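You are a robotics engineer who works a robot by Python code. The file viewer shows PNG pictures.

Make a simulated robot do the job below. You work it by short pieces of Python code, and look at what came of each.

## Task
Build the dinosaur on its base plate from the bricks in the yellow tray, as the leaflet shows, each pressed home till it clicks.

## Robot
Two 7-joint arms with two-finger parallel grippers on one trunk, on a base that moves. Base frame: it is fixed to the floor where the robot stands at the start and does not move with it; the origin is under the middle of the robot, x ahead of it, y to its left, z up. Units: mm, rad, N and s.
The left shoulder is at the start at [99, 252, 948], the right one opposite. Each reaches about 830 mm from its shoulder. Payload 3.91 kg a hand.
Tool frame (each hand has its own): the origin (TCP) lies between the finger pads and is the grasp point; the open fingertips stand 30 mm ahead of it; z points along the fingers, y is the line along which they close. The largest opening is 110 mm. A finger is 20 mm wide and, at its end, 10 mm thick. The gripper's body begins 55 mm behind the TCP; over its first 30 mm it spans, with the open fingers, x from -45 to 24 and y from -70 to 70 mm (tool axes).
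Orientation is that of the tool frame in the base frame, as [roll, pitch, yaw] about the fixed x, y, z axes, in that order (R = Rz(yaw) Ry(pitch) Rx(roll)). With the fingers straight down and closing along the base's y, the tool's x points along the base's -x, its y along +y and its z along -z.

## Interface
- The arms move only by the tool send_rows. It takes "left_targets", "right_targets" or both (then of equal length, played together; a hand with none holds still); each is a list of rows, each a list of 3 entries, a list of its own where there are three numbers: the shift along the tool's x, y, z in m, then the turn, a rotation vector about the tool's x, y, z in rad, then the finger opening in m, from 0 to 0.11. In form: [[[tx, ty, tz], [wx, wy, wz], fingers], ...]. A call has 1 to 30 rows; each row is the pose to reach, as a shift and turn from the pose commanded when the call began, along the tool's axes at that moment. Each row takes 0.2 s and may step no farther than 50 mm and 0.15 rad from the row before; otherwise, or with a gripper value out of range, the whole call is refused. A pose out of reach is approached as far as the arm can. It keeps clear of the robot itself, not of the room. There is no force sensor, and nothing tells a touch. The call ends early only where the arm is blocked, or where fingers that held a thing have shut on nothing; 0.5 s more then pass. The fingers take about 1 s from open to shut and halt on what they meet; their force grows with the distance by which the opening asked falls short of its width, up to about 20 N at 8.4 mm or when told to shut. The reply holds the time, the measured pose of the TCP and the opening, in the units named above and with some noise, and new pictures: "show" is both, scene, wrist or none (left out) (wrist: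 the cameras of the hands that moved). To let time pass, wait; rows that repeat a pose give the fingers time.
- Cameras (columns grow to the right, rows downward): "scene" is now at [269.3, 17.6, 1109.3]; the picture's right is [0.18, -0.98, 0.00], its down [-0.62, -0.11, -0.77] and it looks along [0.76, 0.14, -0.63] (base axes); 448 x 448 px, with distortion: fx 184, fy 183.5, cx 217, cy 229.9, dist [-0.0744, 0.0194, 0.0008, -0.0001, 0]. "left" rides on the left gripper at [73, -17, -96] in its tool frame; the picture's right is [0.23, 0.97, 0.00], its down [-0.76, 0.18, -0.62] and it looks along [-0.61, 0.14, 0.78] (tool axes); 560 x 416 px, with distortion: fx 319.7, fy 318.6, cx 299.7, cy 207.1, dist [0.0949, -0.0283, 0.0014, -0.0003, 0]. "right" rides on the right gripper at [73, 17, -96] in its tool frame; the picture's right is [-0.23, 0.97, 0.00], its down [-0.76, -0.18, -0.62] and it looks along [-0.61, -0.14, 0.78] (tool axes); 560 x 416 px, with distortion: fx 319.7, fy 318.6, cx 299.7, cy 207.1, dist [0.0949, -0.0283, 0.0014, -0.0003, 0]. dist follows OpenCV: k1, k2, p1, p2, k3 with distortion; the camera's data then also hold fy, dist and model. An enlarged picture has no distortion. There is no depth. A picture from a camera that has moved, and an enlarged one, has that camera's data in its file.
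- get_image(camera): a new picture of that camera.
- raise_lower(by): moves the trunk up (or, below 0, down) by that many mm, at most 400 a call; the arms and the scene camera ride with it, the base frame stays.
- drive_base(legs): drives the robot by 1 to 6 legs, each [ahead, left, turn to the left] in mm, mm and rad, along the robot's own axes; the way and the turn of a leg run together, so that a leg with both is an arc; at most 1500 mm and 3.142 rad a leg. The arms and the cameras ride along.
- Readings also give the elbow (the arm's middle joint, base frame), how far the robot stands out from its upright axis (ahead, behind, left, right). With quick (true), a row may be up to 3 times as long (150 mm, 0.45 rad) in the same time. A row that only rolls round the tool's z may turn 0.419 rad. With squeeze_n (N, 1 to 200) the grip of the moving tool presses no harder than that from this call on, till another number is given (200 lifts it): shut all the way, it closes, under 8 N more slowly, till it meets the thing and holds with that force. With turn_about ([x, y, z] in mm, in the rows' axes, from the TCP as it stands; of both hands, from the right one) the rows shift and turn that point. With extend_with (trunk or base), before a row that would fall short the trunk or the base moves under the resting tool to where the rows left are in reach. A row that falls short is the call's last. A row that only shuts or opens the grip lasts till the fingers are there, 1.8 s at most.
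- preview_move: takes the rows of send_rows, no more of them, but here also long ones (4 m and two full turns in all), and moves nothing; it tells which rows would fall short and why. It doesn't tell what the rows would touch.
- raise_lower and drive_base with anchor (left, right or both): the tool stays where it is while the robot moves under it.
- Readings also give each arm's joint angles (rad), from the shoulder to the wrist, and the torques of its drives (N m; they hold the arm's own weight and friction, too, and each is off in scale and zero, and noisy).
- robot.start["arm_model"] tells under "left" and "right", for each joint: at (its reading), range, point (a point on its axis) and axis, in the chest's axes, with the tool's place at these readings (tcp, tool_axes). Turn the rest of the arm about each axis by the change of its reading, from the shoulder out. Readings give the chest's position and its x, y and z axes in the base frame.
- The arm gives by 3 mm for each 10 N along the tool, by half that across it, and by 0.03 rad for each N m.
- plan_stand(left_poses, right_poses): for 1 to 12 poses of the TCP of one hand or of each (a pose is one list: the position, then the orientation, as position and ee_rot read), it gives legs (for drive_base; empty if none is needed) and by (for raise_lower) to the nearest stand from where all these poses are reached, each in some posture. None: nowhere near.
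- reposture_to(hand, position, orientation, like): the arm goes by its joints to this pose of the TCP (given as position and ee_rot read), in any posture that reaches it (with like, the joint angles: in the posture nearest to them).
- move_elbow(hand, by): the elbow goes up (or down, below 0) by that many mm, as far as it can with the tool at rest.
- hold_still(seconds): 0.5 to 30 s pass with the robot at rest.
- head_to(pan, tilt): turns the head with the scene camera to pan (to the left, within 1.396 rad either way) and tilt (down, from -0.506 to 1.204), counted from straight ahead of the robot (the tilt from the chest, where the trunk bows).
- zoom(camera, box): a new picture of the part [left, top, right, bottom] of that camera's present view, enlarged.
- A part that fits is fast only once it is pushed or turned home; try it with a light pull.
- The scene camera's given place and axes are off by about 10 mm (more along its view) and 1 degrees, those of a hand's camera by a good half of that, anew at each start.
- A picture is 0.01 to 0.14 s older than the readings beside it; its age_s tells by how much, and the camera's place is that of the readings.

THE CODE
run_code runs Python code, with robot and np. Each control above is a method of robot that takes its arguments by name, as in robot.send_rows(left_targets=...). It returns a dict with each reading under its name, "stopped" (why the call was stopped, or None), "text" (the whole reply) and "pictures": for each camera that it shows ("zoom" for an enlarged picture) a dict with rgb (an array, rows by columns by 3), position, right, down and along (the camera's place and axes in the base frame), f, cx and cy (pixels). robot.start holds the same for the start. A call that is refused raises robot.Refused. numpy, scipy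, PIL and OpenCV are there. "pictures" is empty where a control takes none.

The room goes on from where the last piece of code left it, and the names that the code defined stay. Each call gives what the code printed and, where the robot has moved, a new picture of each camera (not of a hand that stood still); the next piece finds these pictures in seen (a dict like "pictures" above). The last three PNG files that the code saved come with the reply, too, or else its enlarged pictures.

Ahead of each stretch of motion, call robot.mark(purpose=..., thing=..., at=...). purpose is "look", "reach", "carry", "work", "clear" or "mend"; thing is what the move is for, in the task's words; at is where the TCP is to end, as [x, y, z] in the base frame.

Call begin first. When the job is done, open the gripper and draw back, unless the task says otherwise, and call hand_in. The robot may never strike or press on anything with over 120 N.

Request:
begin()

```text
The code runs in /workdir/runs/start0.
clock: 0.0
left_position: [464.1, 236.9, 992.6]
left_ee_rot: [-3.141, -0.001, -3.141]
left_finger_gap: 109.9
left_joint angles: [2.597, 0.822, -1.283, 1.85, -1.154, 2.011, -1.983]
left_joint torques: [14.67, -1.91, 6.25, -2.11, -0.01, -0.05, 0.0]
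left_elbow: [328.6, 476.8, 1039.1]
right_position: [389.4, -188.2, 942.8]
right_ee_rot: [-3.141, 0.001, 3.141]
right_finger_gap: 110.0
right_joint angles: [2.349, 0.75, -1.031, 2.182, -1.124, 2.011, -1.588]
right_joint torques: [13.55, -1.08, 7.45, -1.51, 0.12, 0.06, -0.11]
right_elbow: [358.1, -459.6, 991.9]
trunk travel left (down, up): [-207.0, 308.0]
robot x, y, heading: [0.8, -0.8, 0.003]
stands out: [512.0, 324.0, 550.0, 536.0]
chest position: [83.2, 0.5, 960.7]
chest axes: [[0.7816, 0.0, -0.6237], [0.0, 1.0, 0.0], [0.6237, 0.0, 0.7816]]
head pan, tilt: [0.182, 0.688]
at 0 s; pictures: scene, right, left
```

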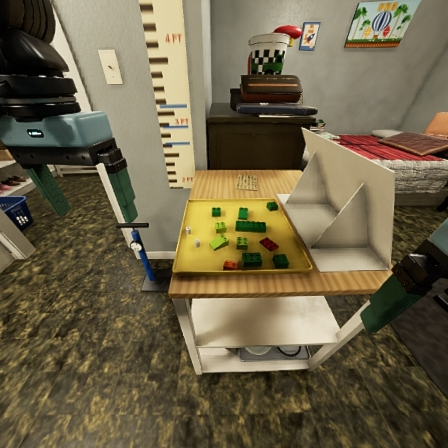

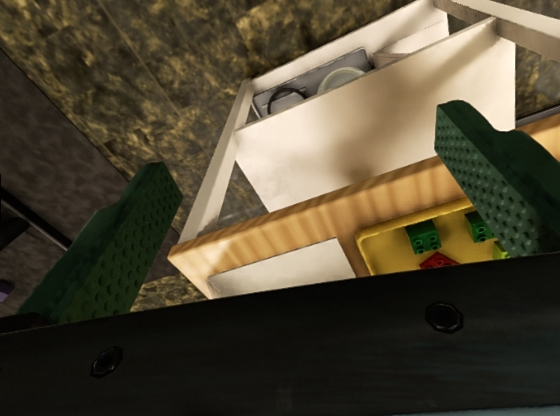

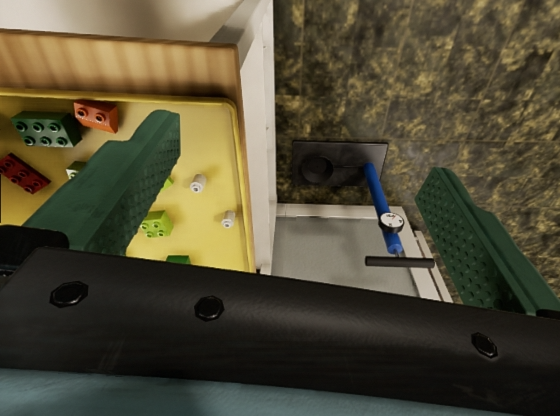

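```python
import numpy as np, cv2, json
from PIL import Image
print(robot.start.keys())
print(robot.start['text'])
print(json.dumps(robot.start['arm_model'],default=str)[:4000])
r=robot.zoom(camera='scene',box=[160,120,400,360])
Image.fromarray(r['pictures']['zoom']['rgb']).save('a.png')
print(r['text'])
print({k:v for k,v in r['pictures']['zoom'].items() if k!='rgb'}, r['pictures']['zoom']['rgb'].shape)
r=robot.zoom(camera='scene',box=[170,160,320,310])
Image.fromarray(r['pictures']['zoom']['rgb']).save('b.png')
r=robot.zoom(camera='scene',box=[210,145,285,220])
Image.fromarray(r['pictures']['zoom']['rgb']).save('c.png')
```

```text
dict_keys(['stopped', 'text', 'clock', 'left_position', 'left_ee_rot', 'left_finger_gap', 'left_joint angles', 'left_joint torques', 'left_elbow', 'right_position', 'right_ee_rot', 'right_finger_gap', 'right_joint angles', 'right_joint torques', 'right_elbow', 'trunk travel left (down, up)', 'robot x, y, heading', 'stands out', 'chest position', 'chest axes', 'head pan, tilt', 'pictures', 'arm_model'])
clock: 0.0
left_position: [464.1, 236.9, 992.6]
left_ee_rot: [-3.141, -0.001, -3.141]
left_finger_gap: 109.9
left_joint angles: [2.597, 0.822, -1.283, 1.85, -1.154, 2.011, -1.983]
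left_joint torques: [14.67, -1.91, 6.25, -2.11, -0.01, -0.05, 0.0]
left_elbow: [328.6, 476.8, 1039.1]
right_position: [389.4, -188.2, 942.8]
right_ee_rot: [-3.141, 0.001, 3.141]
right_finger_gap: 110.0
right_joint angles: [2.349, 0.75, -1.031, 2.182, -1.124, 2.011, -1.588]
right_joint torques: [13.55, -1.08, 7.45, -1.51, 0.12, 0.06, -0.11]
right_elbow: [358.1, -459.6, 991.9]
trunk travel left (down, up): [-207.0, 308.0]
robot x, y, heading: [0.8, -0.8, 0.003]
stands out: [512.0, 324.0, 550.0, 536.0]
chest position: [83.2, 0.5, 960.7]
chest axes: [[0.7816, 0.0, -0.6237], [0.0, 1.0, 0.0], [0.6237, 0.0, 0.7816]]
head pan, tilt: [0.182, 0.688]
{"left": {"at": [2.59775, 0.82153, -1.28247, 1.8497, -1.15331, 2.00992, -1.98252], "range": [[-1.15192, 2.96706], [-0.40143, 2.56563], [-2.56563, 2.56563], [0.03491, 2.51327], [-2.86234, 2.86234], [-2.00713, 2.00713], [-3.00197, 3.00197]], "point": [[20.0, 182.0, 0.0], [20.0, 252.0, 0.0], [55.2, 325.1, 58.2], [140.9, 476.1, 216.4], [153.8, 410.3, 294.3], [157.6, 237.1, 411.0], [191.9, 237.1, 368.0]], "axis": [[0.0, -1.0, 0.0], [-0.8557, 0.0, 0.5175], [-0.3524, -0.7322, -0.5828], [0.9281, -0.1937, -0.3179], [-0.0183, 0.8292, -0.5586], [0.7162, 0.4006, 0.5714], [-0.6237, 0.0001, 0.7817]], "slides": [false, false, false, false, false, false, false], "tcp": [276.1, 237.1, 262.4], "tool_axes": [[-0.7817, -0.0005, -0.6237], [-0.0003, 1.0, -0.0004], [0.6237, -0.0001, -0.7817]]}, "right": {"at": [2.34974, 0.74997, -1.03097, 2.18114, -1.12382, 2.00992, -1.58755], "range": [[-1.15192, 2.96706], [-0.40143, 2.56563], [-2.56563, 2.56563], [0.03491, 2.51327], [-2.86234, 2.86234], [-2.00713, 2.00713], [-3.00197, 3.00197]], "point": [[20.0, -182.0, 0.0], [20.0, -252.0, 0.0], [72.0, -320.1, 51.3], [195.0, -460.0, 194.3], [183.8, -377.0, 253.9], [130.9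, -188.0, 325.3], [165.2, -188.0, 282.4]], "axis": [[0.0, -1.0, 0.0], [0.7025, 0.0, -0.7117], [0.5207, -0.6817, 0.514], [-0.8519, -0.3761, 0.3644], [-0.2533, 0.905, 0.3418], [-0.7815, 0.0168, -0.6237], [0.6238, 0.0, -0.7816]], "slides": [false, false, false, false, false, false, false], "tcp": [249.4, -188.0, 176.8], "tool_axes": [[-0.7816, 0.0, -0.6238], [0.0, 1.0, 0.0], [0.6238, 0.0, -0.7816]]}}
1.73 times; it has an f, cx and cy of its own
{'position': array([ 269.3,   17.6, 1109.3]), 'right': array([ 0.1807, -0.9835,  0.    ]), 'down': array([-0.6237, -0.1146, -0.7732]), 'along': array([ 0.7605,  0.1397, -0.6341]), 'f': 318.7, 'cx': 104.8, 'cy': 205.6, 'age_s': 0.031} (448, 448, 3)
at 0 s; pictures: a.png, b.png, c.png
```

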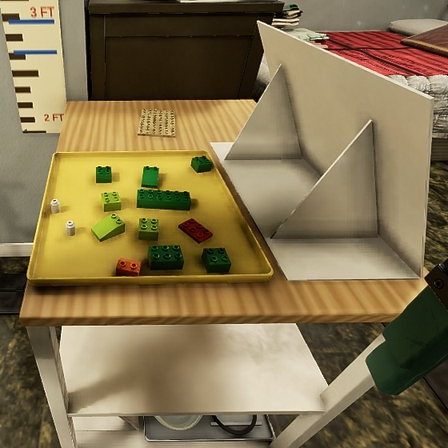

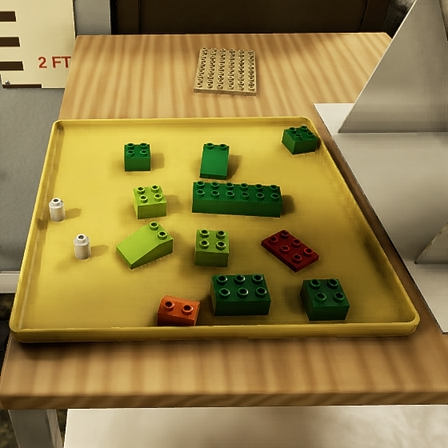

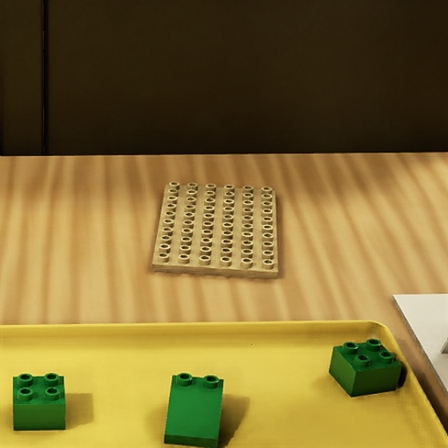

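```python
from scipy.spatial.transform import Rotation as Rot
for c in ['scene','left','right']:
    p=robot.start['pictures'][c]
    print(c,{k:v for k,v in p.items() if k!='rgb'})
def ray(p,u,v):
    if 'dist' in p and p['dist'] is not None:
        K=np.array([[p['f'],0,p['cx']],[0,p.get('fy',p['f']),p['cy']],[0,0,1.]])
        xy=cv2.undistortPointsIter(np.array([[[u,v]]],float),K,np.array(p['dist'],float),None,None,(3,50,1e-9))[0,0]
    else:
        xy=[(u-p['cx'])/p['f'],(v-p['cy'])/p.get('fy',p['f'])]
    d=xy[0]*np.array(p['right'])+xy[1]*np.array(p['down'])+np.array(p['along'])
    return np.array(p['position'],float),d/np.linalg.norm(d)
def onz(p,u,v,z):
    o,d=ray(p,u,v); return o+d*(z-o[2])/d[2]
def tri(obs):
    A=np.zeros((3,3));b=np.zeros(3)
    for p,u,v in obs:
        o,d=ray(p,u,v);M=np.eye(3)-np.outer(d,d);A+=M;b+=M@o
    X=np.linalg.solve(A,b)
    res=[np.linalg.norm(np.cross(X-ray(p,u,v)[0],ray(p,u,v)[1])) for p,u,v in obs]
    return X,res
def proj(p,X):
    X=np.atleast_2d(np.array(X,float))-np.array(p['position'])
    x=X@np.array(p['right']);y=X@np.array(p['down']);z=X@np.array(p['along'])
    x=x/z;y=y/z
    if 'dist' in p and p['dist'] is not None:
        k1,k2,p1,p2,k3=p['dist'];r2=x*x+y*y;s=1+k1*r2+k2*r2**2+k3*r2**3
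        x,y=x*s+2*p1*x*y+p2*(r2+2*x*x),y*s+p1*(r2+2*y*y)+2*p2*x*y
    return np.stack([p['f']*x+p['cx'],p.get('fy',p['f'])*y+p['cy']],1)
def zoom(cam,box,name=None):
    p=robot.zoom(camera=cam,box=[int(b) for b in box])['pictures']['zoom']
    if name: Image.fromarray(p['rgb']).save(name)
    return p
def big(p,name,s=2):
    a=p['rgb'] if isinstance(p,dict) else p
    Image.fromarray(cv2.resize(a,None,fx=s,fy=s,interpolation=cv2.INTER_CUBIC)).save(name)
S=robot.start['pictures']
print(tri([(S['scene'],197.5,243),(S['left'],198,183)]))
print(tri([(S['scene'],188.5,230),(S['left'],229,218)]))
print(tri([(S['scene'],230,264),(S['left'],95,115)]))
print(tri([(S['scene'],280,260),(S['right'],424,238)]))
big(S['scene'],'a.png');big(S['left'],'b.png');big(S['right'],'c.png')
```

```text
scene {'position': array([ 269.3,   17.6, 1109.3]), 'right': array([ 0.1807, -0.9835,  0.    ]), 'down': array([-0.6237, -0.1146, -0.7732]), 'along': array([ 0.7605,  0.1397, -0.6341]), 'f': 184.0, 'cx': 217.0, 'cy': 229.9, 'fy': 183.5, 'dist': array([-0.0744,  0.0194,  0.0008, -0.0001,  0.    ]), 'model': 'radial', 'age_s': 0.031}
left {'position': array([ 391. ,  220.5, 1087.8]), 'right': array([-0.2274,  0.9738,  0.0022]), 'down': array([0.7629, 0.1766, 0.6219]), 'along': array([ 0.6053,  0.1431, -0.783 ]), 'f': 319.7, 'cx': 299.7, 'cy': 207.1, 'fy': 318.6, 'dist': array([ 0.0949, -0.0283,  0.0014, -0.0003,  0.    ]), 'model': 'radial', 'age_s': 0.027}
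right {'position': array([ 313.6, -172.3, 1038. ]), 'right': array([0.2273, 0.9738, 0.0014]), 'down': array([ 0.7614, -0.1786,  0.6232]), 'along': array([ 0.6071, -0.1405, -0.7821]), 'f': 319.7, 'cx': 299.7, 'cy': 207.1, 'fy': 318.6, 'dist': array([ 0.0949, -0.0283,  0.0014, -0.0003,  0.    ]), 'model': 'radial', 'age_s': 0.045}
(array([652.94372569, 146.0347822 , 732.95690856]), [np.float64(2.442795816686995), np.float64(2.4427958166870494)])
(array([705.82764393, 190.81871129, 733.09211928]), [np.float64(1.6983443632731334), np.float64(1.6983443632731587)])
(array([579.99325657,  39.83433494, 744.16046034]), [np.float64(1.91661192020692), np.float64(1.9166119202068095)])
(array([612.62778034, -86.85379474, 751.24017476]), [np.float64(3.8261309239735715), np.float64(3.8261309239737864)])
at 0 s; pictures: a.png, b.png, c.png
```

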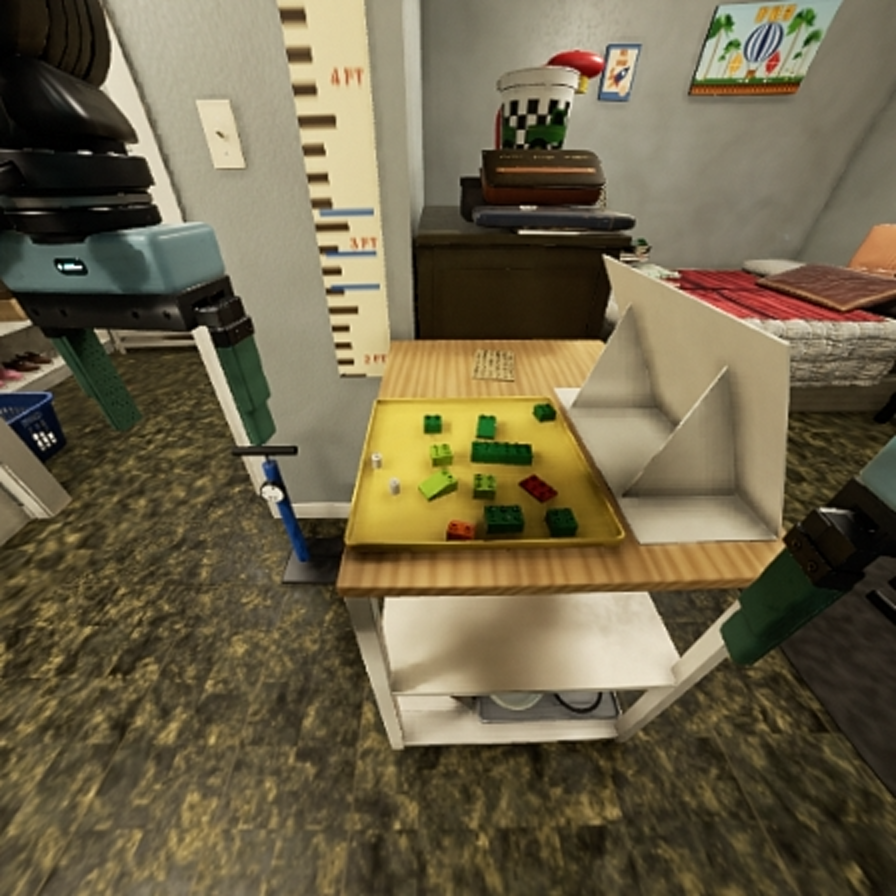

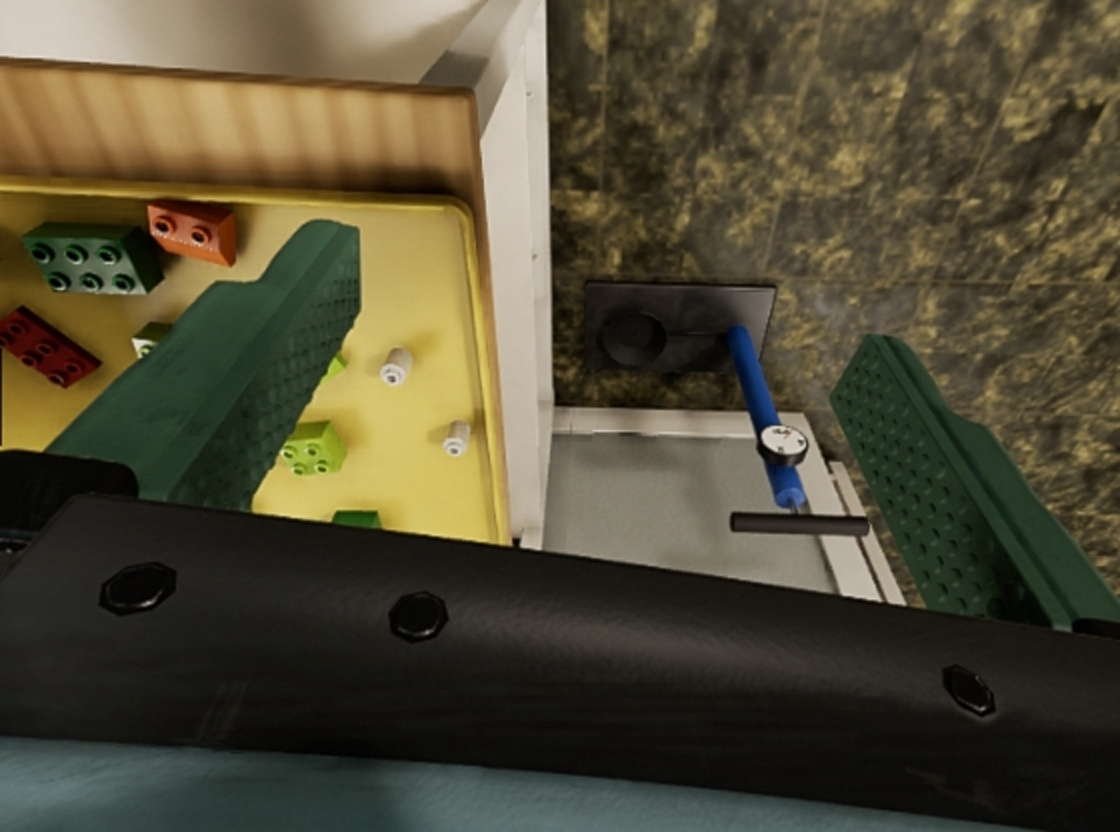

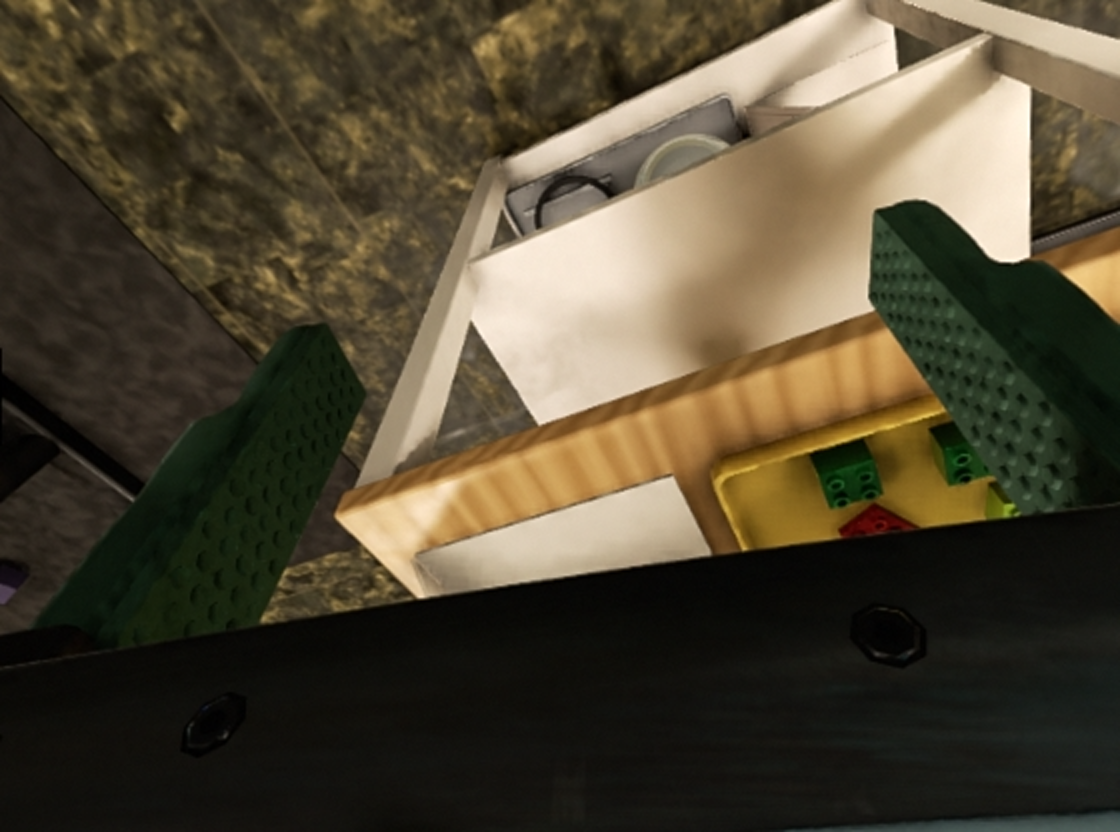

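```python
np.set_printoptions(precision=1,suppress=True)
s=S['scene']
for n,(u,v) in dict(tabNL=(336,587),tabNR=(776,580),tabFL=(391,340),tabFR=(602,340),plNL=(472,379),plNR=(515,381),plFL=(476,350),plFR=(515,351),trayNL=(345,545),trayNR=(625,543),trayFL=(376,399),trayFR=(553,397),stNL=(638,541),stNR=(781,539),stFL=(555,389)).items():
    print(n,onz(s,u/2,v/2,722))
for n,(u,v) in dict(top_far=(604,256),top_near=(789,344)).items():
    print(n,[onz(s,u/2,v/2,z) for z in (900,950,1000)])
for n,(u,v) in dict(legNL=(395,748),legNR=(622,741),rug1=(785,655),rug2=(895,775),bed=(800,412),bed2=(895,412),wall=(280,516),pump=(283,581),chair=(870,595)).items():
    print(n,onz(s,u/2,v/2,0))
for n,(u,v) in dict(rug=(0,100),rug2=(360,470),rug3=(290,565),ch=(135,495),ch2=(0,385)).items():
    print(n,onz(S['right'],u/2,v/2,0))
print(onz(S['right'],337/2,515/2,722),onz(S['right'],417/2,552/2,722))
```

```text
tabNL [480.1 173.7 722. ]
tabNR [ 579.5 -356.   722. ]
tabFL [1234.1  317.3  722. ]
tabFR [1355.8 -272.8  722. ]
plNL [1036.5   70.3  722. ]
plNR [1045.5  -26.9  722. ]
plFL [1206.    76.6  722. ]
plFR [1220.   -25.5  722. ]
trayNL [540.5 185.2 722. ]
trayNR [ 608.4 -177.2  722. ]
trayFL [909.6 258.5 722. ]
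trayFR [ 987.2 -107.6  722. ]
stNL [ 614.8 -195.6  722. ]
stNR [ 651.2 -398.   722. ]
stFL [1024.6 -114.6  722. ]
top_far [array([1613.2, -278.5,  900. ]), array([1292.1, -207.7,  950. ]), array([ 971.1, -137. , 1000. ])]
top_near [array([ 917.4, -448.9,  900. ]), array([ 762.6, -337.5,  950. ]), array([ 607.8, -226. , 1000. ])]
legNL [471.3 153.    0. ]
legNR [ 581.8 -408.     0. ]
rug1 [ 880.2 -942.3    0. ]
rug2 [  627.6 -1039.9     0. ]
bed [ 2459.  -1848.1     0. ]
bed2 [ 2581.2 -2460.6     0. ]
wall [1132.9  811.     0. ]
pump [858.6 653.4   0. ]
chair [ 1148.6 -1351.6     0. ]
rug [  365.6 -1057.      0. ]
rug2 [1152.1 -906.5    0. ]
rug3 [ 1410.4 -1213.9     0. ]
ch [ 1106.9 -1406.4     0. ]
ch2 [  789.6 -1446.5     0. ]
[ 605.5 -430.7  722. ] [ 656.9 -392.7  722. ]
at 0 s; pictures: none, as the robot has not moved
```

```python
pi=np.pi
def tryplan(**k):
    try:
        r=robot.plan_stand(**k); print(r['text'])
    except Exception as e: print('ERR',e)
tryplan(left_poses=[[1120,25,780,pi,0,pi]])
tryplan(right_poses=[[1120,25,780,pi,0,pi]])
tryplan(right_poses=[[1120,25,780,pi,0,pi],[600,-80,760,pi,0,pi]])
tryplan(left_poses=[[1120,25,780,pi,0,pi],[600,-80,760,pi,0,pi],[700,190,760,pi,0,pi]])
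tryplan(left_poses=[[850,120,760,pi,0,pi],[600,-80,760,pi,0,pi],[700,190,760,pi,0,pi]],right_poses=[[920,-80,760,pi,0,pi]])
```

```text
legs: [[825.0, -675.0, 0.0]]
by: 0.0
legs: [[600.0, 525.0, 0.0]]
by: 0.0
legs: [[600.0, 525.0, 0.0]]
by: 0.0
legs: [[600.0, 525.0, 0.0], [0.0, 0.0, -1.571]]
by: 0.0
legs: [[225.0, -150.0, 0.0], [0.0, 0.0, 0.262]]
by: -100.0
at 0 s; pictures: scene
```

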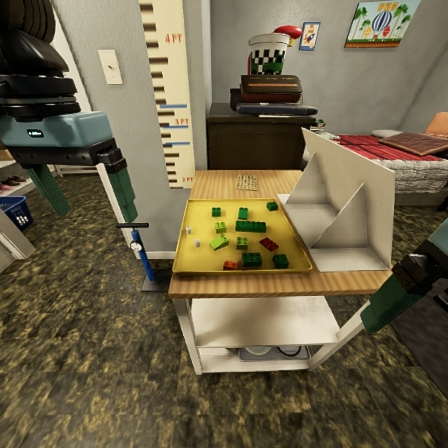

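```python
np.set_printoptions(precision=3,suppress=True,linewidth=160)
AM=robot.start['arm_model']
ST={'r':robot.start}
def upd(r): 
    ST['r']=r; return r
def R_of(rpy): return Rot.from_euler('xyz',rpy).as_matrix()
def pose(h,r=None):
    r=r or ST['r']; return np.array(r[h+'_position'],float),R_of(r[h+'_ee_rot'])
def chest(r=None):
    r=r or ST['r']; return np.array(r['chest position'],float),np.array(r['chest axes'],float).T
def fk(h,q,ch=None,allpts=False):
    m=AM[h]; R=np.eye(3); t=np.zeros(3); pts=[]
    for i in range(7):
        a=np.array(m['axis'][i]);a=a/np.linalg.norm(a);p=np.array(m['point'][i])
        pts.append(R@p+t)
        Ri=cv2.Rodrigues(a*(q[i]-m['at'][i]))[0]
        t=t+R@(p-Ri@p); R=R@Ri
    P=R@np.array(m['tcp'])+t; RR=R@np.array(m['tool_axes']).T
    cp,cR=ch or chest()
    if allpts: return cp+cR@P,cR@RR,[cp+cR@x for x in pts]
    return cp+cR@P,cR@RR
for h in ['left','right']:
    print(fk(h,ST['r'][h+'_joint angles']),pose(h))
from scipy.optimize import least_squares
def ik(h,P,R,q0=None,ch=None,w=0.3):
    q0=np.array(ST['r'][h+'_joint angles'] if q0 is None else q0,float)
    rg=np.array(AM[h]['range']); q0c=np.clip(q0,rg[:,0]+1e-3,rg[:,1]-1e-3)
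    def f(q):
        p,r=fk(h,q,ch); return np.r_[p-P,300*cv2.Rodrigues(R.T@r)[0].ravel(),w*(q-q0)]
    s=least_squares(f,q0c,bounds=(rg[:,0],rg[:,1]))
    return s.x,np.linalg.norm(s.fun[:6])
def Rdown(yaw,tilt=0.):
    # yaw: heading of the camera's look (tool -x); tilt: fingers swing forward
    return Rot.from_euler('z',yaw).as_matrix()@Rot.from_euler('y',-tilt).as_matrix()@np.diag([-1.,1,-1])
CMD={h:pose(h) for h in ['left','right']}
def path_rows(h,wps,grip,step=40,astep=0.13,start=None,ease=True):
    P0,R0=start or CMD[h]
    pts=[(P0,R0)]+[(np.array(p,float),R) for p,R in wps]
    L=[max(np.linalg.norm(b[0]-a[0])/step,Rot.from_matrix(a[1].T@b[1]).magnitude()/astep,1e-6) for a,b in zip(pts,pts[1:])]
    rows=[]
    for (a,b,l) in zip(pts,pts[1:],L):
        n=int(np.ceil(l)); rv=Rot.from_matrix(a[1].T@b[1]).as_rotvec()
        for i in range(1,n+1):
            s=i/n; p=a[0]+s*(b[0]-a[0]); R=a[1]@Rot.from_rotvec(rv*s).as_matrix()
            rows.append([(R0.T@(p-P0)/1000).tolist(),Rot.from_matrix(R0.T@R).as_rotvec().tolist(),grip/1000])
    return rows
def camtool(h,r):
    P,R=pose(h,r);p=r['pictures'][h]
    return R.T@(p['position']-P),R.T@np.stack([p['right'],p['down'],p['along']],1)
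CT={h:camtool(h,robot.start) for h in ['left','right']}
print(CT)
def fakecam(h,P,R):
    p=dict(S[h]);t,C=CT[h];p['position']=P+R@t;M=R@C;p['right'],p['down'],p['along']=M.T;return p
th=0.19;U=np.array([np.cos(th),np.sin(th),0]);V=np.array([-np.sin(th),np.cos(th),0]);O=np.array([480,174,0.])
def cart(u,v,z): return O+u*U+v*V+[0,0,z]
corn=[cart(67,-590,725),cart(487,-590,725),cart(487,-430,993),cart(67,-430,993)]
for P,yaw,tilt in [((620,-580,1040),1.15,0.75),((600,-620,1040),1.15,0.8),((620,-620,1060),1.2,0.75)]:
    R=Rdown(yaw,tilt);P=np.array(P,float)
    q,e=ik('right',P,R);print(P,q,e);c=fakecam('right',P,R);print(c['position'],proj(c,corn).ravel())
    print(robot.preview_move(right_targets=path_rows('right',[(P,R)],110))['text'])
```

```text
(array([462.688, 238.008, 993.142]), array([[-1.   , -0.001, -0.001],
       [-0.001,  1.   ,  0.001],
       [ 0.001,  0.001, -1.   ]])) (array([464.1, 236.9, 992.6]), array([[-1.   , -0.001, -0.001],
       [-0.001,  1.   , -0.001],
       [ 0.001, -0.001, -1.   ]]))
(array([ 388.252, -187.711,  943.023]), array([[-1.   , -0.001, -0.   ],
       [-0.001,  1.   , -0.001],
       [ 0.   , -0.001, -1.   ]])) (array([ 389.4, -188.2,  942.8]), array([[-1.   ,  0.001,  0.001],
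       [ 0.001,  1.   , -0.001],
       [-0.001, -0.001, -1.   ]]))
{'left': (array([ 73.205, -16.413, -95.117]), array([[ 0.227, -0.762, -0.606],
       [ 0.974,  0.176,  0.143],
       [-0.003, -0.623,  0.782]])), 'right': (array([ 75.714,  15.799, -95.285]), array([[-0.227, -0.762, -0.606],
       [ 0.974, -0.179, -0.14 ],
       [-0.002, -0.622,  0.783]]))}
[ 620. -580. 1040.] [ 1.897  0.959 -0.063  1.578 -1.417  2.007 -3.002] 272.68512704510846
[ 556.418 -683.397 1058.109] [323.294 -69.215 159.519 106.633 245.927 237.663 436.321 187.031]
right hand would fall short: row 7, 8, 9, 10, 11, 12 (row 7: joint 6, 7 at its end (1 is at the shoulder); short by 38.0 mm and 0.105 rad; no clear posture reaches the last pose from here; it does with the base 71.0 mm ahead and -71.0 to the left; it does with the tool turned by [-0.157, -0.349, -0.349] rad about the base axes; with extend_with the robot looks for a place from which the rows are in reach)
[ 600. -620. 1040.] [ 1.832  0.993  0.059  1.562 -1.376  2.007 -3.002] 286.4259877625177
[ 536.11  -724.086 1052.072] [322.319 -52.148 165.892 102.421 249.376 225.802 424.666 180.889]
right hand would fall short: row 7, 8, 9, 10, 11, 12, 13 (row 7: joint 6, 7 at its end (1 is at the shoulder); short by 25.0 mm and 0.07 rad; no clear posture reaches the last pose from here; it does with the base 71.0 mm ahead and -71.0 to the left and the trunk moved by 150.0; with extend_with the robot looks for a place from which the rows are in reach)
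[ 620. -620. 1060.] [ 1.928  0.987 -0.047  1.515 -1.367  2.007 -3.002] 303.615779581519
[ 561.666 -726.445 1078.109] [327.895 -52.311 161.991 102.834 243.099 230.447 424.391 179.781]
right hand would fall short: row 7, 8, 9, 10, 11, 12, 13 (row 7: joint 6, 7 at its end (1 is at the shoulder); short by 35.0 mm and 0.087 rad; no clear posture reaches the last pose from here; it does with the base 141.0 mm ahead and -141.0 to the left; with extend_with the robot looks for a place from which the rows are in reach)
at 0 s; pictures: scene
```

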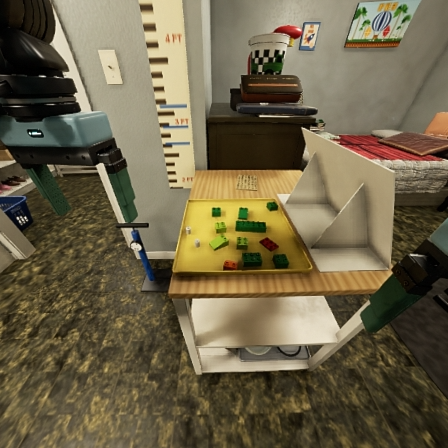

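```python
mask=np.ones((416,560),np.uint8)
for poly in [[(20,312),(95,212),(120,197),(145,163),(163,162),(183,195),(130,312),(130,340),(20,340)],[(437,103),(462,100),(495,130),(520,133),(560,163),(560,253),(510,258),(435,150)],[(0,333),(560,253),(560,416),(0,416)]]:
    cv2.fillPoly(mask,[np.array(poly)],0)
mp=np.pad(mask,600)
sdf=cv2.distanceTransform(1-mp,cv2.DIST_L2,5)-cv2.distanceTransform(mp,cv2.DIST_L2,5)
from scipy.ndimage import map_coordinates
from scipy.optimize import minimize
grid=np.array([corn[0]+a*(corn[1]-corn[0])+b*(corn[3]-corn[0]) for a in np.linspace(0,1,6) for b in np.linspace(0,1,4)])
nrm=np.cross(corn[1]-corn[0],corn[3]-corn[0]);nrm/=np.linalg.norm(nrm);print(nrm)
q0=np.array(ST['r']['right_joint angles']);rg=np.array(AM['right']['range'])
def res(q,show=False):
    P,R=fk('right',q);c=fakecam('right',P,R);c=dict(c);c['dist']=None
    z=(grid-c['position'])@c['along']
    uv=np.clip(proj(c,grid),-590,1000)
    oc=map_coordinates(sdf,[uv[:,1]+600,uv[:,0]+600],order=1)
    d=c['position']-corn[1];dist=np.linalg.norm(d);cs=d@nrm/dist
    cl=min((P+R@np.array([0,y,30])-corn[0])@nrm for y in (-70,70))
    if show: print(P,Rot.from_matrix(R).as_euler('xyz'),'cam',c['position'],'cos',cs,dist,'occ',oc.max(),'clear',cl)
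    return np.r_[np.maximum(oc+15,0)*0.1,(q-q0)*0.4,max(0,0.55-cs)*30,max(0,100-cl)*0.1,np.maximum(0,50-z)*0.1]
rng=np.random.default_rng(0);out=[]
for i in range(25):
    qi=np.clip(q0+rng.normal(0,0.7,7),rg[:,0]+.11,rg[:,1]-.11)
    s=least_squares(res,qi,bounds=(rg[:,0]+.05,rg[:,1]-.05),max_nfev=80);out.append((s.cost,s.x))
out.sort(key=lambda a:a[0])
for c,q in out[:6]: print(c,q);res(q,True)
```

```text
[ 0.162 -0.843  0.513]
0.23469362212845885 [ 2.118  1.226 -0.755  0.771 -0.679  1.484 -1.266]
[ 579.834 -598.443 1054.4  ] [ 2.017 -1.424  1.974] cam [ 524.184 -669.684 1137.398] cos 0.54903637007618 771.0719962573189 occ -14.987836 clear 261.4505548504139
0.24369179140526226 [ 2.15   1.197 -0.43   0.952 -1.157  1.493 -0.78 ]
[ 564.108 -594.01  1122.659] [ 3.104 -1.384  0.707] cam [ 511.187 -655.362 1214.832] cos 0.5488721564694736 817.7796510350023 occ -14.842044 clear 290.39408188780476
0.26864834040964175 [ 2.367  1.311 -0.621  0.954 -1.107  1.574 -0.505]
[ 505.02  -619.175 1154.154] [-2.374 -1.263 -0.156] cam [ 461.429 -690.817 1243.755] cos 0.5492047994150149 884.0201186677077 occ -15.007546 clear 325.4348739170574
0.27960785673485206 [ 1.832  1.376 -0.73   0.948 -0.44   1.271 -1.142]
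[ 569.323 -615.806 1014.145] [-1.698 -1.461 -0.704] cam [ 515.919 -697.081 1089.001] cos 0.5488889524139482 765.724168203937 occ -14.901322 clear 261.31117165245666
0.28346497832978823 [ 2.709  1.422 -1.492  1.097 -0.689  1.164 -0.783]
[ 564.584 -598.311 1094.856] [-2.571 -1.351  0.014] cam [ 512.043 -663.788 1184.372] cos 0.5485839795053772 802.9497069824812 occ -14.764444 clear 283.9699182838227
0.32319818328398775 [ 1.746  1.14   0.02   0.805 -1.111  1.56  -1.22 ]
[ 556.92  -644.247 1033.611] [ 1.751 -1.393  2.109] cam [ 488.454 -706.925 1113.891] cos 0.544474612794023 802.4305099842853 occ -14.597594 clear 283.33521864000676
at 0 s; pictures: none, as the robot has not moved
```

```python
def send(h,rows,start=None,**k):
    P0,R0=start or CMD[h]
    r=upd(robot.send_rows(**{h+'_targets':rows},**k))
    CMD[h]=(P0+R0@np.array(rows[-1][0])*1000,R0@Rot.from_rotvec(rows[-1][1]).as_matrix())
    if r['stopped']:
        print('STOPPED',r['stopped']); CMD[h]=pose(h)
    return r
Pv,Rv=fk('right',out[0][1]); Rv=Rot.from_matrix(Rv).as_matrix()
HOME={h:CMD[h] for h in CMD}
rows=path_rows('right',[((Pv),Rv)],110,step=38,astep=0.12)
t=robot.preview_move(right_targets=rows)['text'];print(len(rows),t)
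if 'fall short' not in t:
    robot.mark(purpose='look',thing='leaflet',at=Pv.tolist())
    r=send('right',rows);print(r['text'])
```

```text
21 every row is in reach
clock: 4.7
left_position: [464.1, 236.9, 992.6]
left_ee_rot: [-3.141, -0.001, -3.141]
left_finger_gap: 109.9
left_joint angles: [2.601, 0.82, -1.281, 1.848, -1.152, 2.012, -1.983]
left_joint torques: [14.4, -2.25, 6.97, -1.65, -0.04, -0.01, 0.01]
left_elbow: [328.6, 476.8, 1039.1]
right_position: [579.7, -598.4, 1053.4]
right_ee_rot: [2.019, -1.428, 1.975]
right_finger_gap: 110.0
right_joint angles: [2.224, 1.262, -0.976, 0.778, -0.552, 1.456, -1.302]
right_joint torques: [11.36, 0.09, 7.21, 3.66, 1.02, -0.45, -0.22]
right_elbow: [224.5, -562.3, 958.0]
right joints allow a turn about the tool's z of: [4.363, -1.745]
trunk travel left (down, up): [-207.0, 308.0]
robot x, y, heading: [0.8, -0.8, 0.003]
stands out: [648.0, 324.0, 550.0, 802.0]
chest position: [84.0, -0.7, 959.3]
chest axes: [[0.7811, 0.0, -0.6243], [0.0, 1.0, 0.0], [0.6243, 0.0, 0.7811]]
head pan, tilt: [0.182, 0.688]
at 5 s; pictures: scene, right
```

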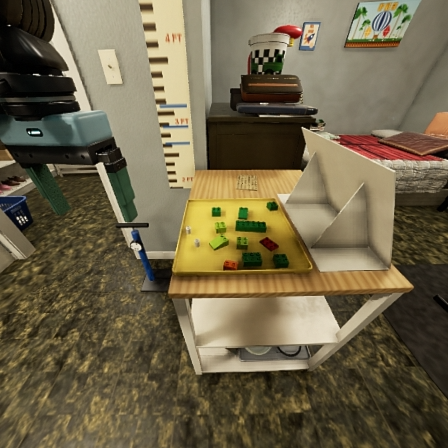

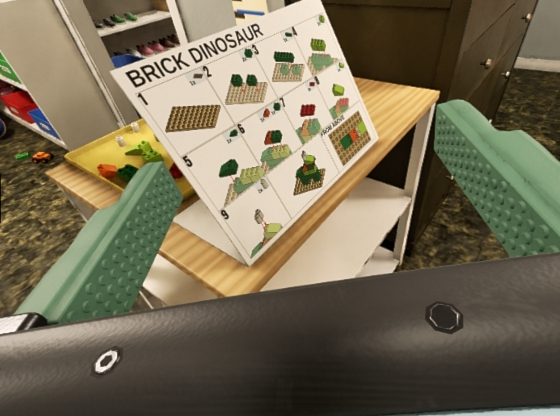

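```python
L0=seen['right']
LZ=[]
for y in range(0,240,45):
    for x in range(100,340,55):
        LZ.append(zoom('right',[x,y,x+92,y+68]))
print(len(LZ),LZ[0]['f'],LZ[0]['rgb'].shape)
cs=np.array([(110,72),(318,-3),(380,140),(248,266)],float)
# homography from sheet coords to ray directions
def camdir(p,u,v):
    o,d=ray(p,u,v);return np.array([d@L0['right'],d@L0['down']])/(d@L0['along'])
W,H=2520,1890
Hs=cv2.getPerspectiveTransform(np.float32([(0,0),(W,0),(W,H),(0,H)]),np.float32([camdir(L0,*c) for c in cs]))
xx,yy=np.meshgrid(np.arange(W),np.arange(H));g=np.stack([xx.ravel(),yy.ravel(),np.ones(W*H)],1)@Hs.T;g/=g[:,2:]
Xw=L0['position']+500*(g@np.stack([L0['right'],L0['down'],L0['along']]))
acc=np.zeros((H,W,3),np.float32);wt=np.zeros((H,W),np.float32)
for p in LZ:
    p=dict(p);p['position']=L0['position']
    for k in ('right','down','along'):p[k]=L0[k]
    uv=proj(p,Xw).astype(np.float32).reshape(H,W,2)
    hh,ww=p['rgb'].shape[:2]
    w=np.clip(np.minimum(np.minimum(uv[...,0],ww-1-uv[...,0]),np.minimum(uv[...,1],hh-1-uv[...,1])),0,40)
    acc+=cv2.remap(p['rgb'],uv[...,0],uv[...,1],cv2.INTER_CUBIC)*w[...,None];wt+=w
LEAF=(acc/np.maximum(wt,1e-6)[...,None]).clip(0,255).astype(np.uint8)
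Image.fromarray(LEAF).save('leaf_full.png')
Image.fromarray(cv2.resize(LEAF,None,fx=.6,fy=.6,interpolation=cv2.INTER_AREA)).save('leaf.png')
```

```text
30 2001.7 (414, 560, 3)
at 5 s; pictures: leaf.png
```

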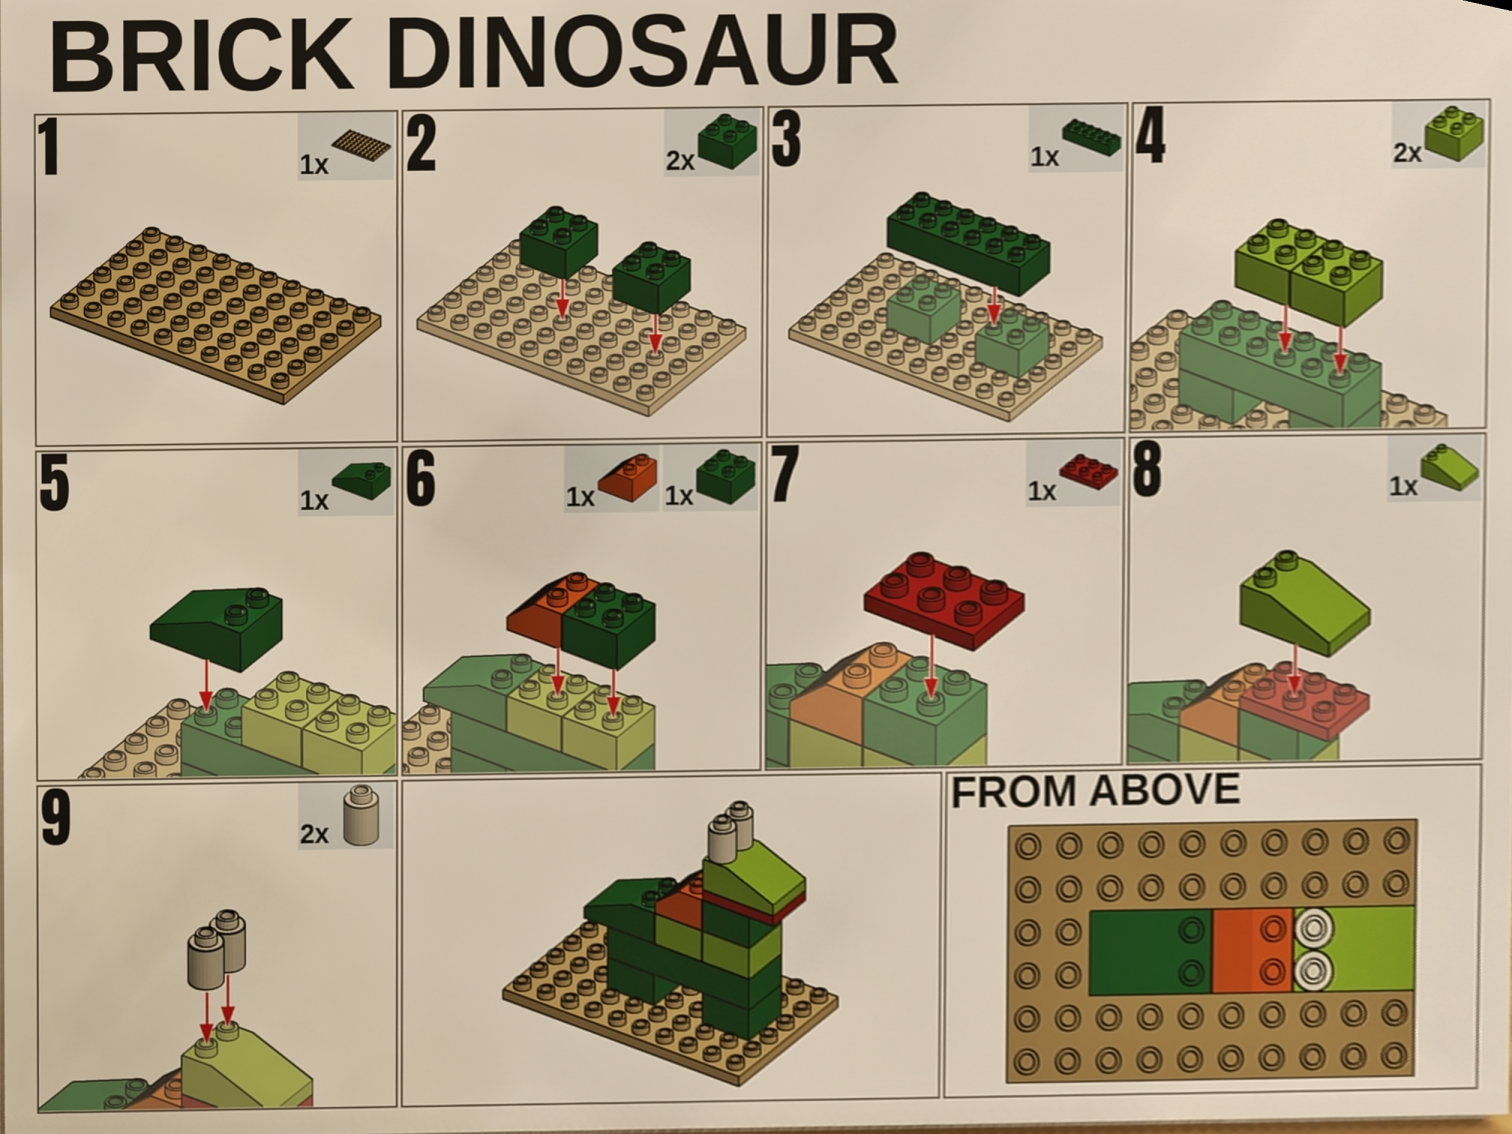

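```python
Image.fromarray(LEAF[160:760,660:1890]).save('a.png')
Image.fromarray(LEAF[1280:1850,780:2480]).save('b.png')
Z0=[zoom('scene',b) for b in ([180,195,250,265],[225,195,295,265],[180,225,250,295],[225,220,295,290],[215,150,285,220],[100,200,200,300])]
Image.fromarray(np.vstack([np.hstack([Z0[0]['rgb'],Z0[1]['rgb'],Z0[4]['rgb']]),np.hstack([Z0[2]['rgb'],Z0[3]['rgb'],Z0[5]['rgb']])])).save('c.png')
```

```text
at 5 s; pictures: a.png, b.png, c.png
```

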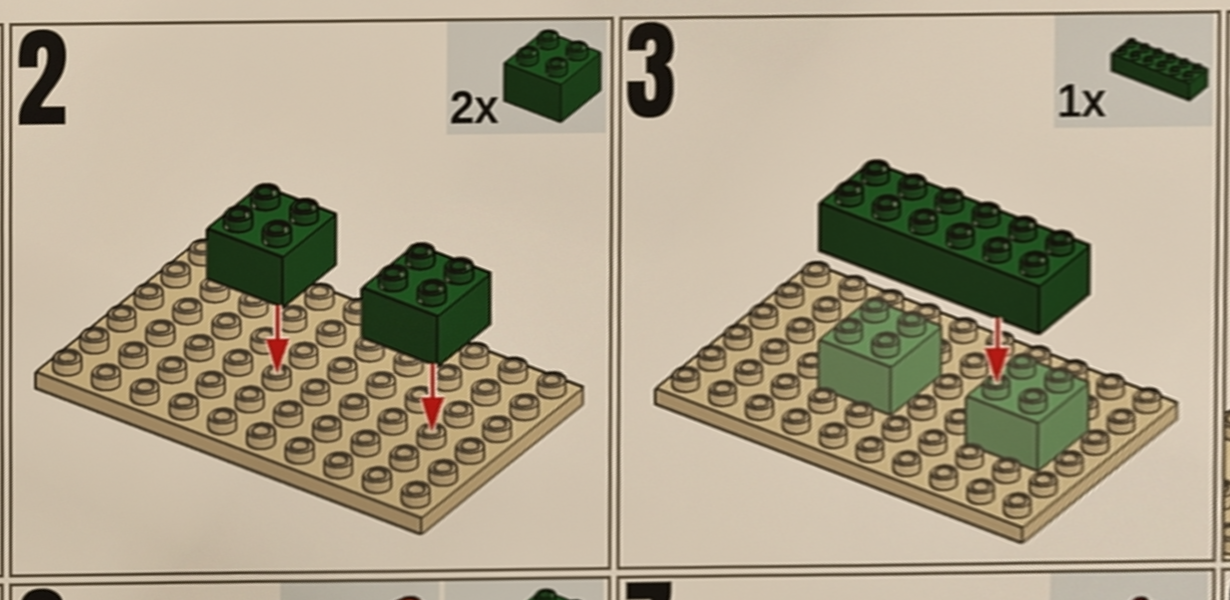

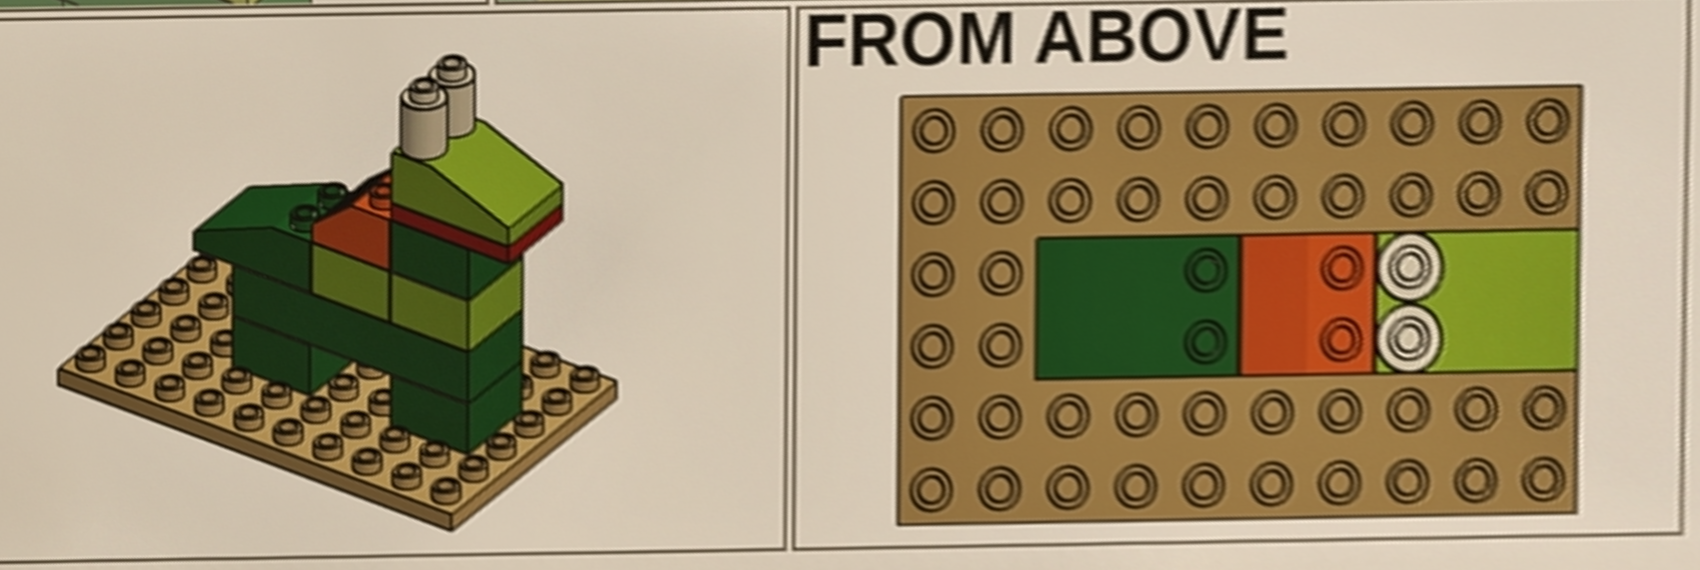

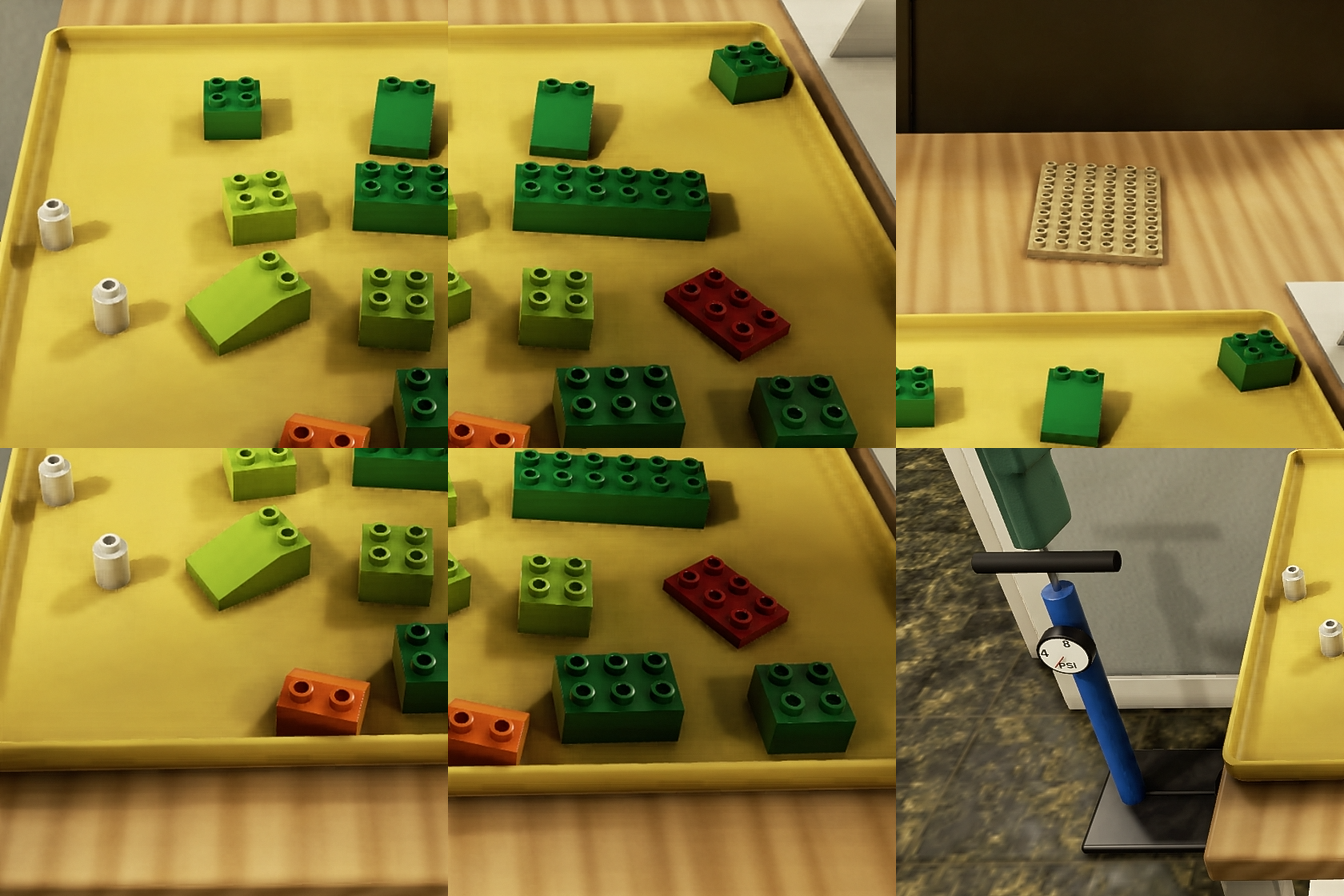

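```python
def topdown(p,z,x0,x1,y0,y1,res):
    xs=np.arange(x1,x0,-res);ys=np.arange(y1,y0,-res)
    X,Y=np.meshgrid(xs,ys,indexing='ij');Pw=np.stack([X.ravel(),Y.ravel(),np.full(X.size,z)],1)
    d=Pw-p['position'];cz=d@p['along']/np.linalg.norm(d,axis=1)
    uv=proj(p,Pw);uv[cz<0.45]=-100
    uv=uv.astype(np.float32).reshape(*X.shape,2)
    return cv2.remap(p['rgb'],uv[...,0],uv[...,1],cv2.INTER_CUBIC)
def gridmap(p,z=0,ext=(-400,1600,-600,1600),res=3):
    im=topdown(p,z,*ext,res).copy()
    for x in range(ext[0],ext[1],200):
        r_=int((ext[1]-x)/res);cv2.line(im,(0,r_),(im.shape[1],r_),(0,120,255),1);cv2.putText(im,str(x),(0,r_),0,0.4,(255,255,255))
    for y in range(ext[2],ext[3],200):
        c_=int((ext[3]-y)/res);cv2.line(im,(c_,0),(c_,im.shape[0]),(0,120,255),1);cv2.putText(im,str(y),(c_,12),0,0.4,(255,255,255))
    return im
Image.fromarray(np.hstack([gridmap(S['scene']),gridmap(S['left'])])).save('a.png')
print('pump handle',tri([(S['scene'],117,226),(S['left'],433,263)]),tri([(S['scene'],148,225.5),(S['left'],366,261)]))
for uv in [(585,282),(776,287),(583,372),(805,412),(555,407)]: print(onz(S['left'],uv[0]/2,uv[1]/2,5))
print('corner',tri([(S['scene'],168,293.5),(S['left'],237,46),(L0,46,171)]),tri([(S['scene'],413,288),(S['right'],168.5,257.5)]))
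print('stand top',tri([(S['scene'],394.5,172),(L0,110,71)]))
```

```text
pump handle (array([1026.985,  788.73 ,  417.88 ]), [np.float64(2.113839489100792), np.float64(2.1138394891006893)]) (array([1039.072,  575.371,  443.51 ]), [np.float64(3.228441832333526), np.float64(3.228441832333247)])
[928.592 321.142   5.   ]
[859.957 668.426   5.   ]
[1127.483  360.329    5.   ]
[1122.677  845.448    5.   ]
[1230.268  321.242    5.   ]
corner (array([473.072, 173.954, 750.181]), [np.float64(12.128330572312846), np.float64(6.369863541377296), np.float64(7.7939923637090285)]) (array([ 601.859, -428.993,  720.804]), [np.float64(3.551118519446677), np.float64(3.5511185194464847)])
stand top (array([ 608.12 , -222.818, 1007.865]), [np.float64(7.733767728831703), np.float64(7.733767728831468)])
at 5 s; pictures: a.png
```

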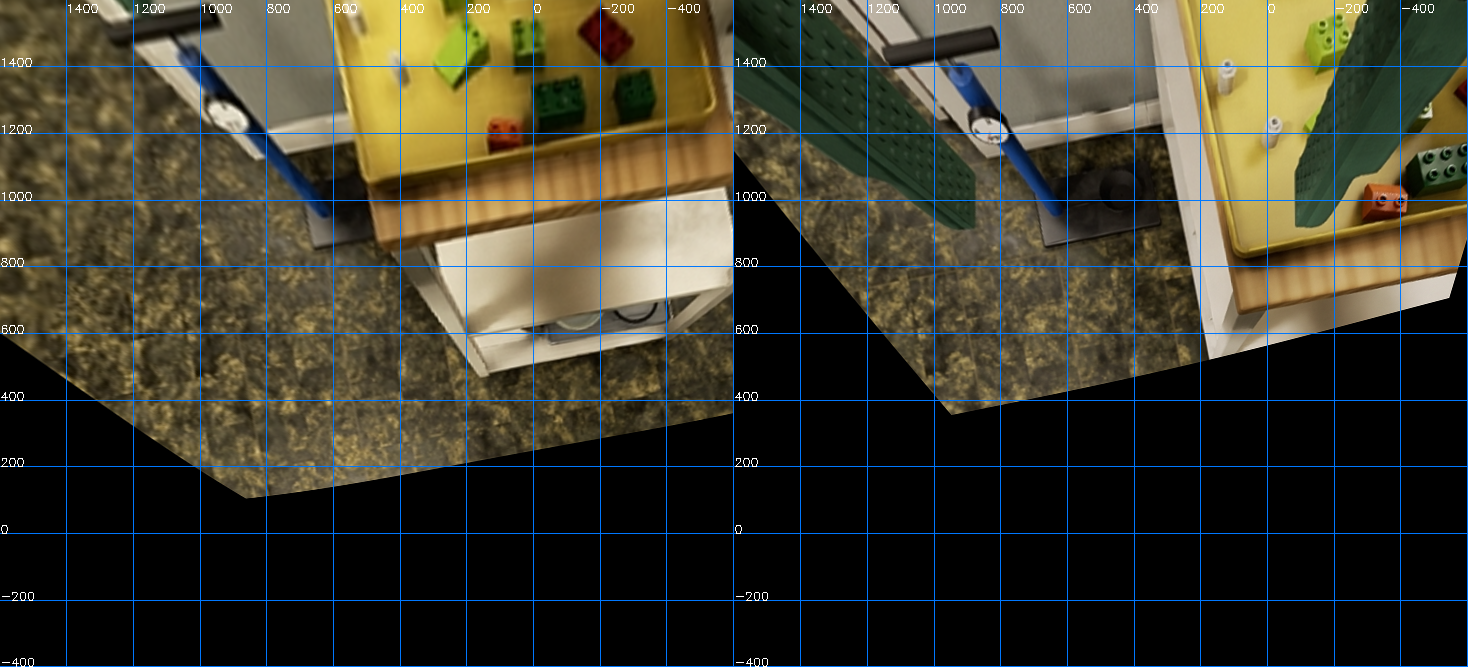

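```python
robot.mark(purpose='look',thing='floor beside the cart',at=CMD['left'][0].tolist())
r=upd(robot.head_to(pan=1.39,tilt=1.0));print(r['text'])
HL=r['pictures']['scene'];big(HL,'a.png')
Image.fromarray(gridmap(HL,0,(-800,1400,-600,1600),3)).save('b.png')
```

```text
clock: 6.5
left_position: [464.1, 236.9, 992.6]
left_ee_rot: [-3.141, -0.001, -3.141]
left_finger_gap: 109.9
left_joint angles: [2.601, 0.82, -1.281, 1.848, -1.152, 2.012, -1.983]
left_joint torques: [14.29, -1.71, 6.28, -1.97, -0.01, -0.07, 0.01]
left_elbow: [328.6, 476.8, 1039.1]
right_position: [579.6, -598.3, 1053.3]
right_ee_rot: [2.02, -1.426, 1.975]
right_finger_gap: 110.0
right_joint angles: [2.224, 1.264, -0.976, 0.782, -0.55, 1.454, -1.302]
right_joint torques: [11.45, -0.07, 6.92, 3.56, 1.06, -0.42, -0.15]
right_elbow: [222.6, -562.7, 962.4]
trunk travel left (down, up): [-207.0, 308.0]
robot x, y, heading: [0.8, -0.8, 0.003]
stands out: [648.0, 324.0, 550.0, 801.0]
chest position: [84.0, -0.7, 959.3]
chest axes: [[0.7811, 0.0, -0.6244], [0.0, 1.0, 0.0], [0.6244, 0.0, 0.7811]]
head pan, tilt: [1.388, 0.998]
at 7 s; pictures: scene, a.png, b.png
```

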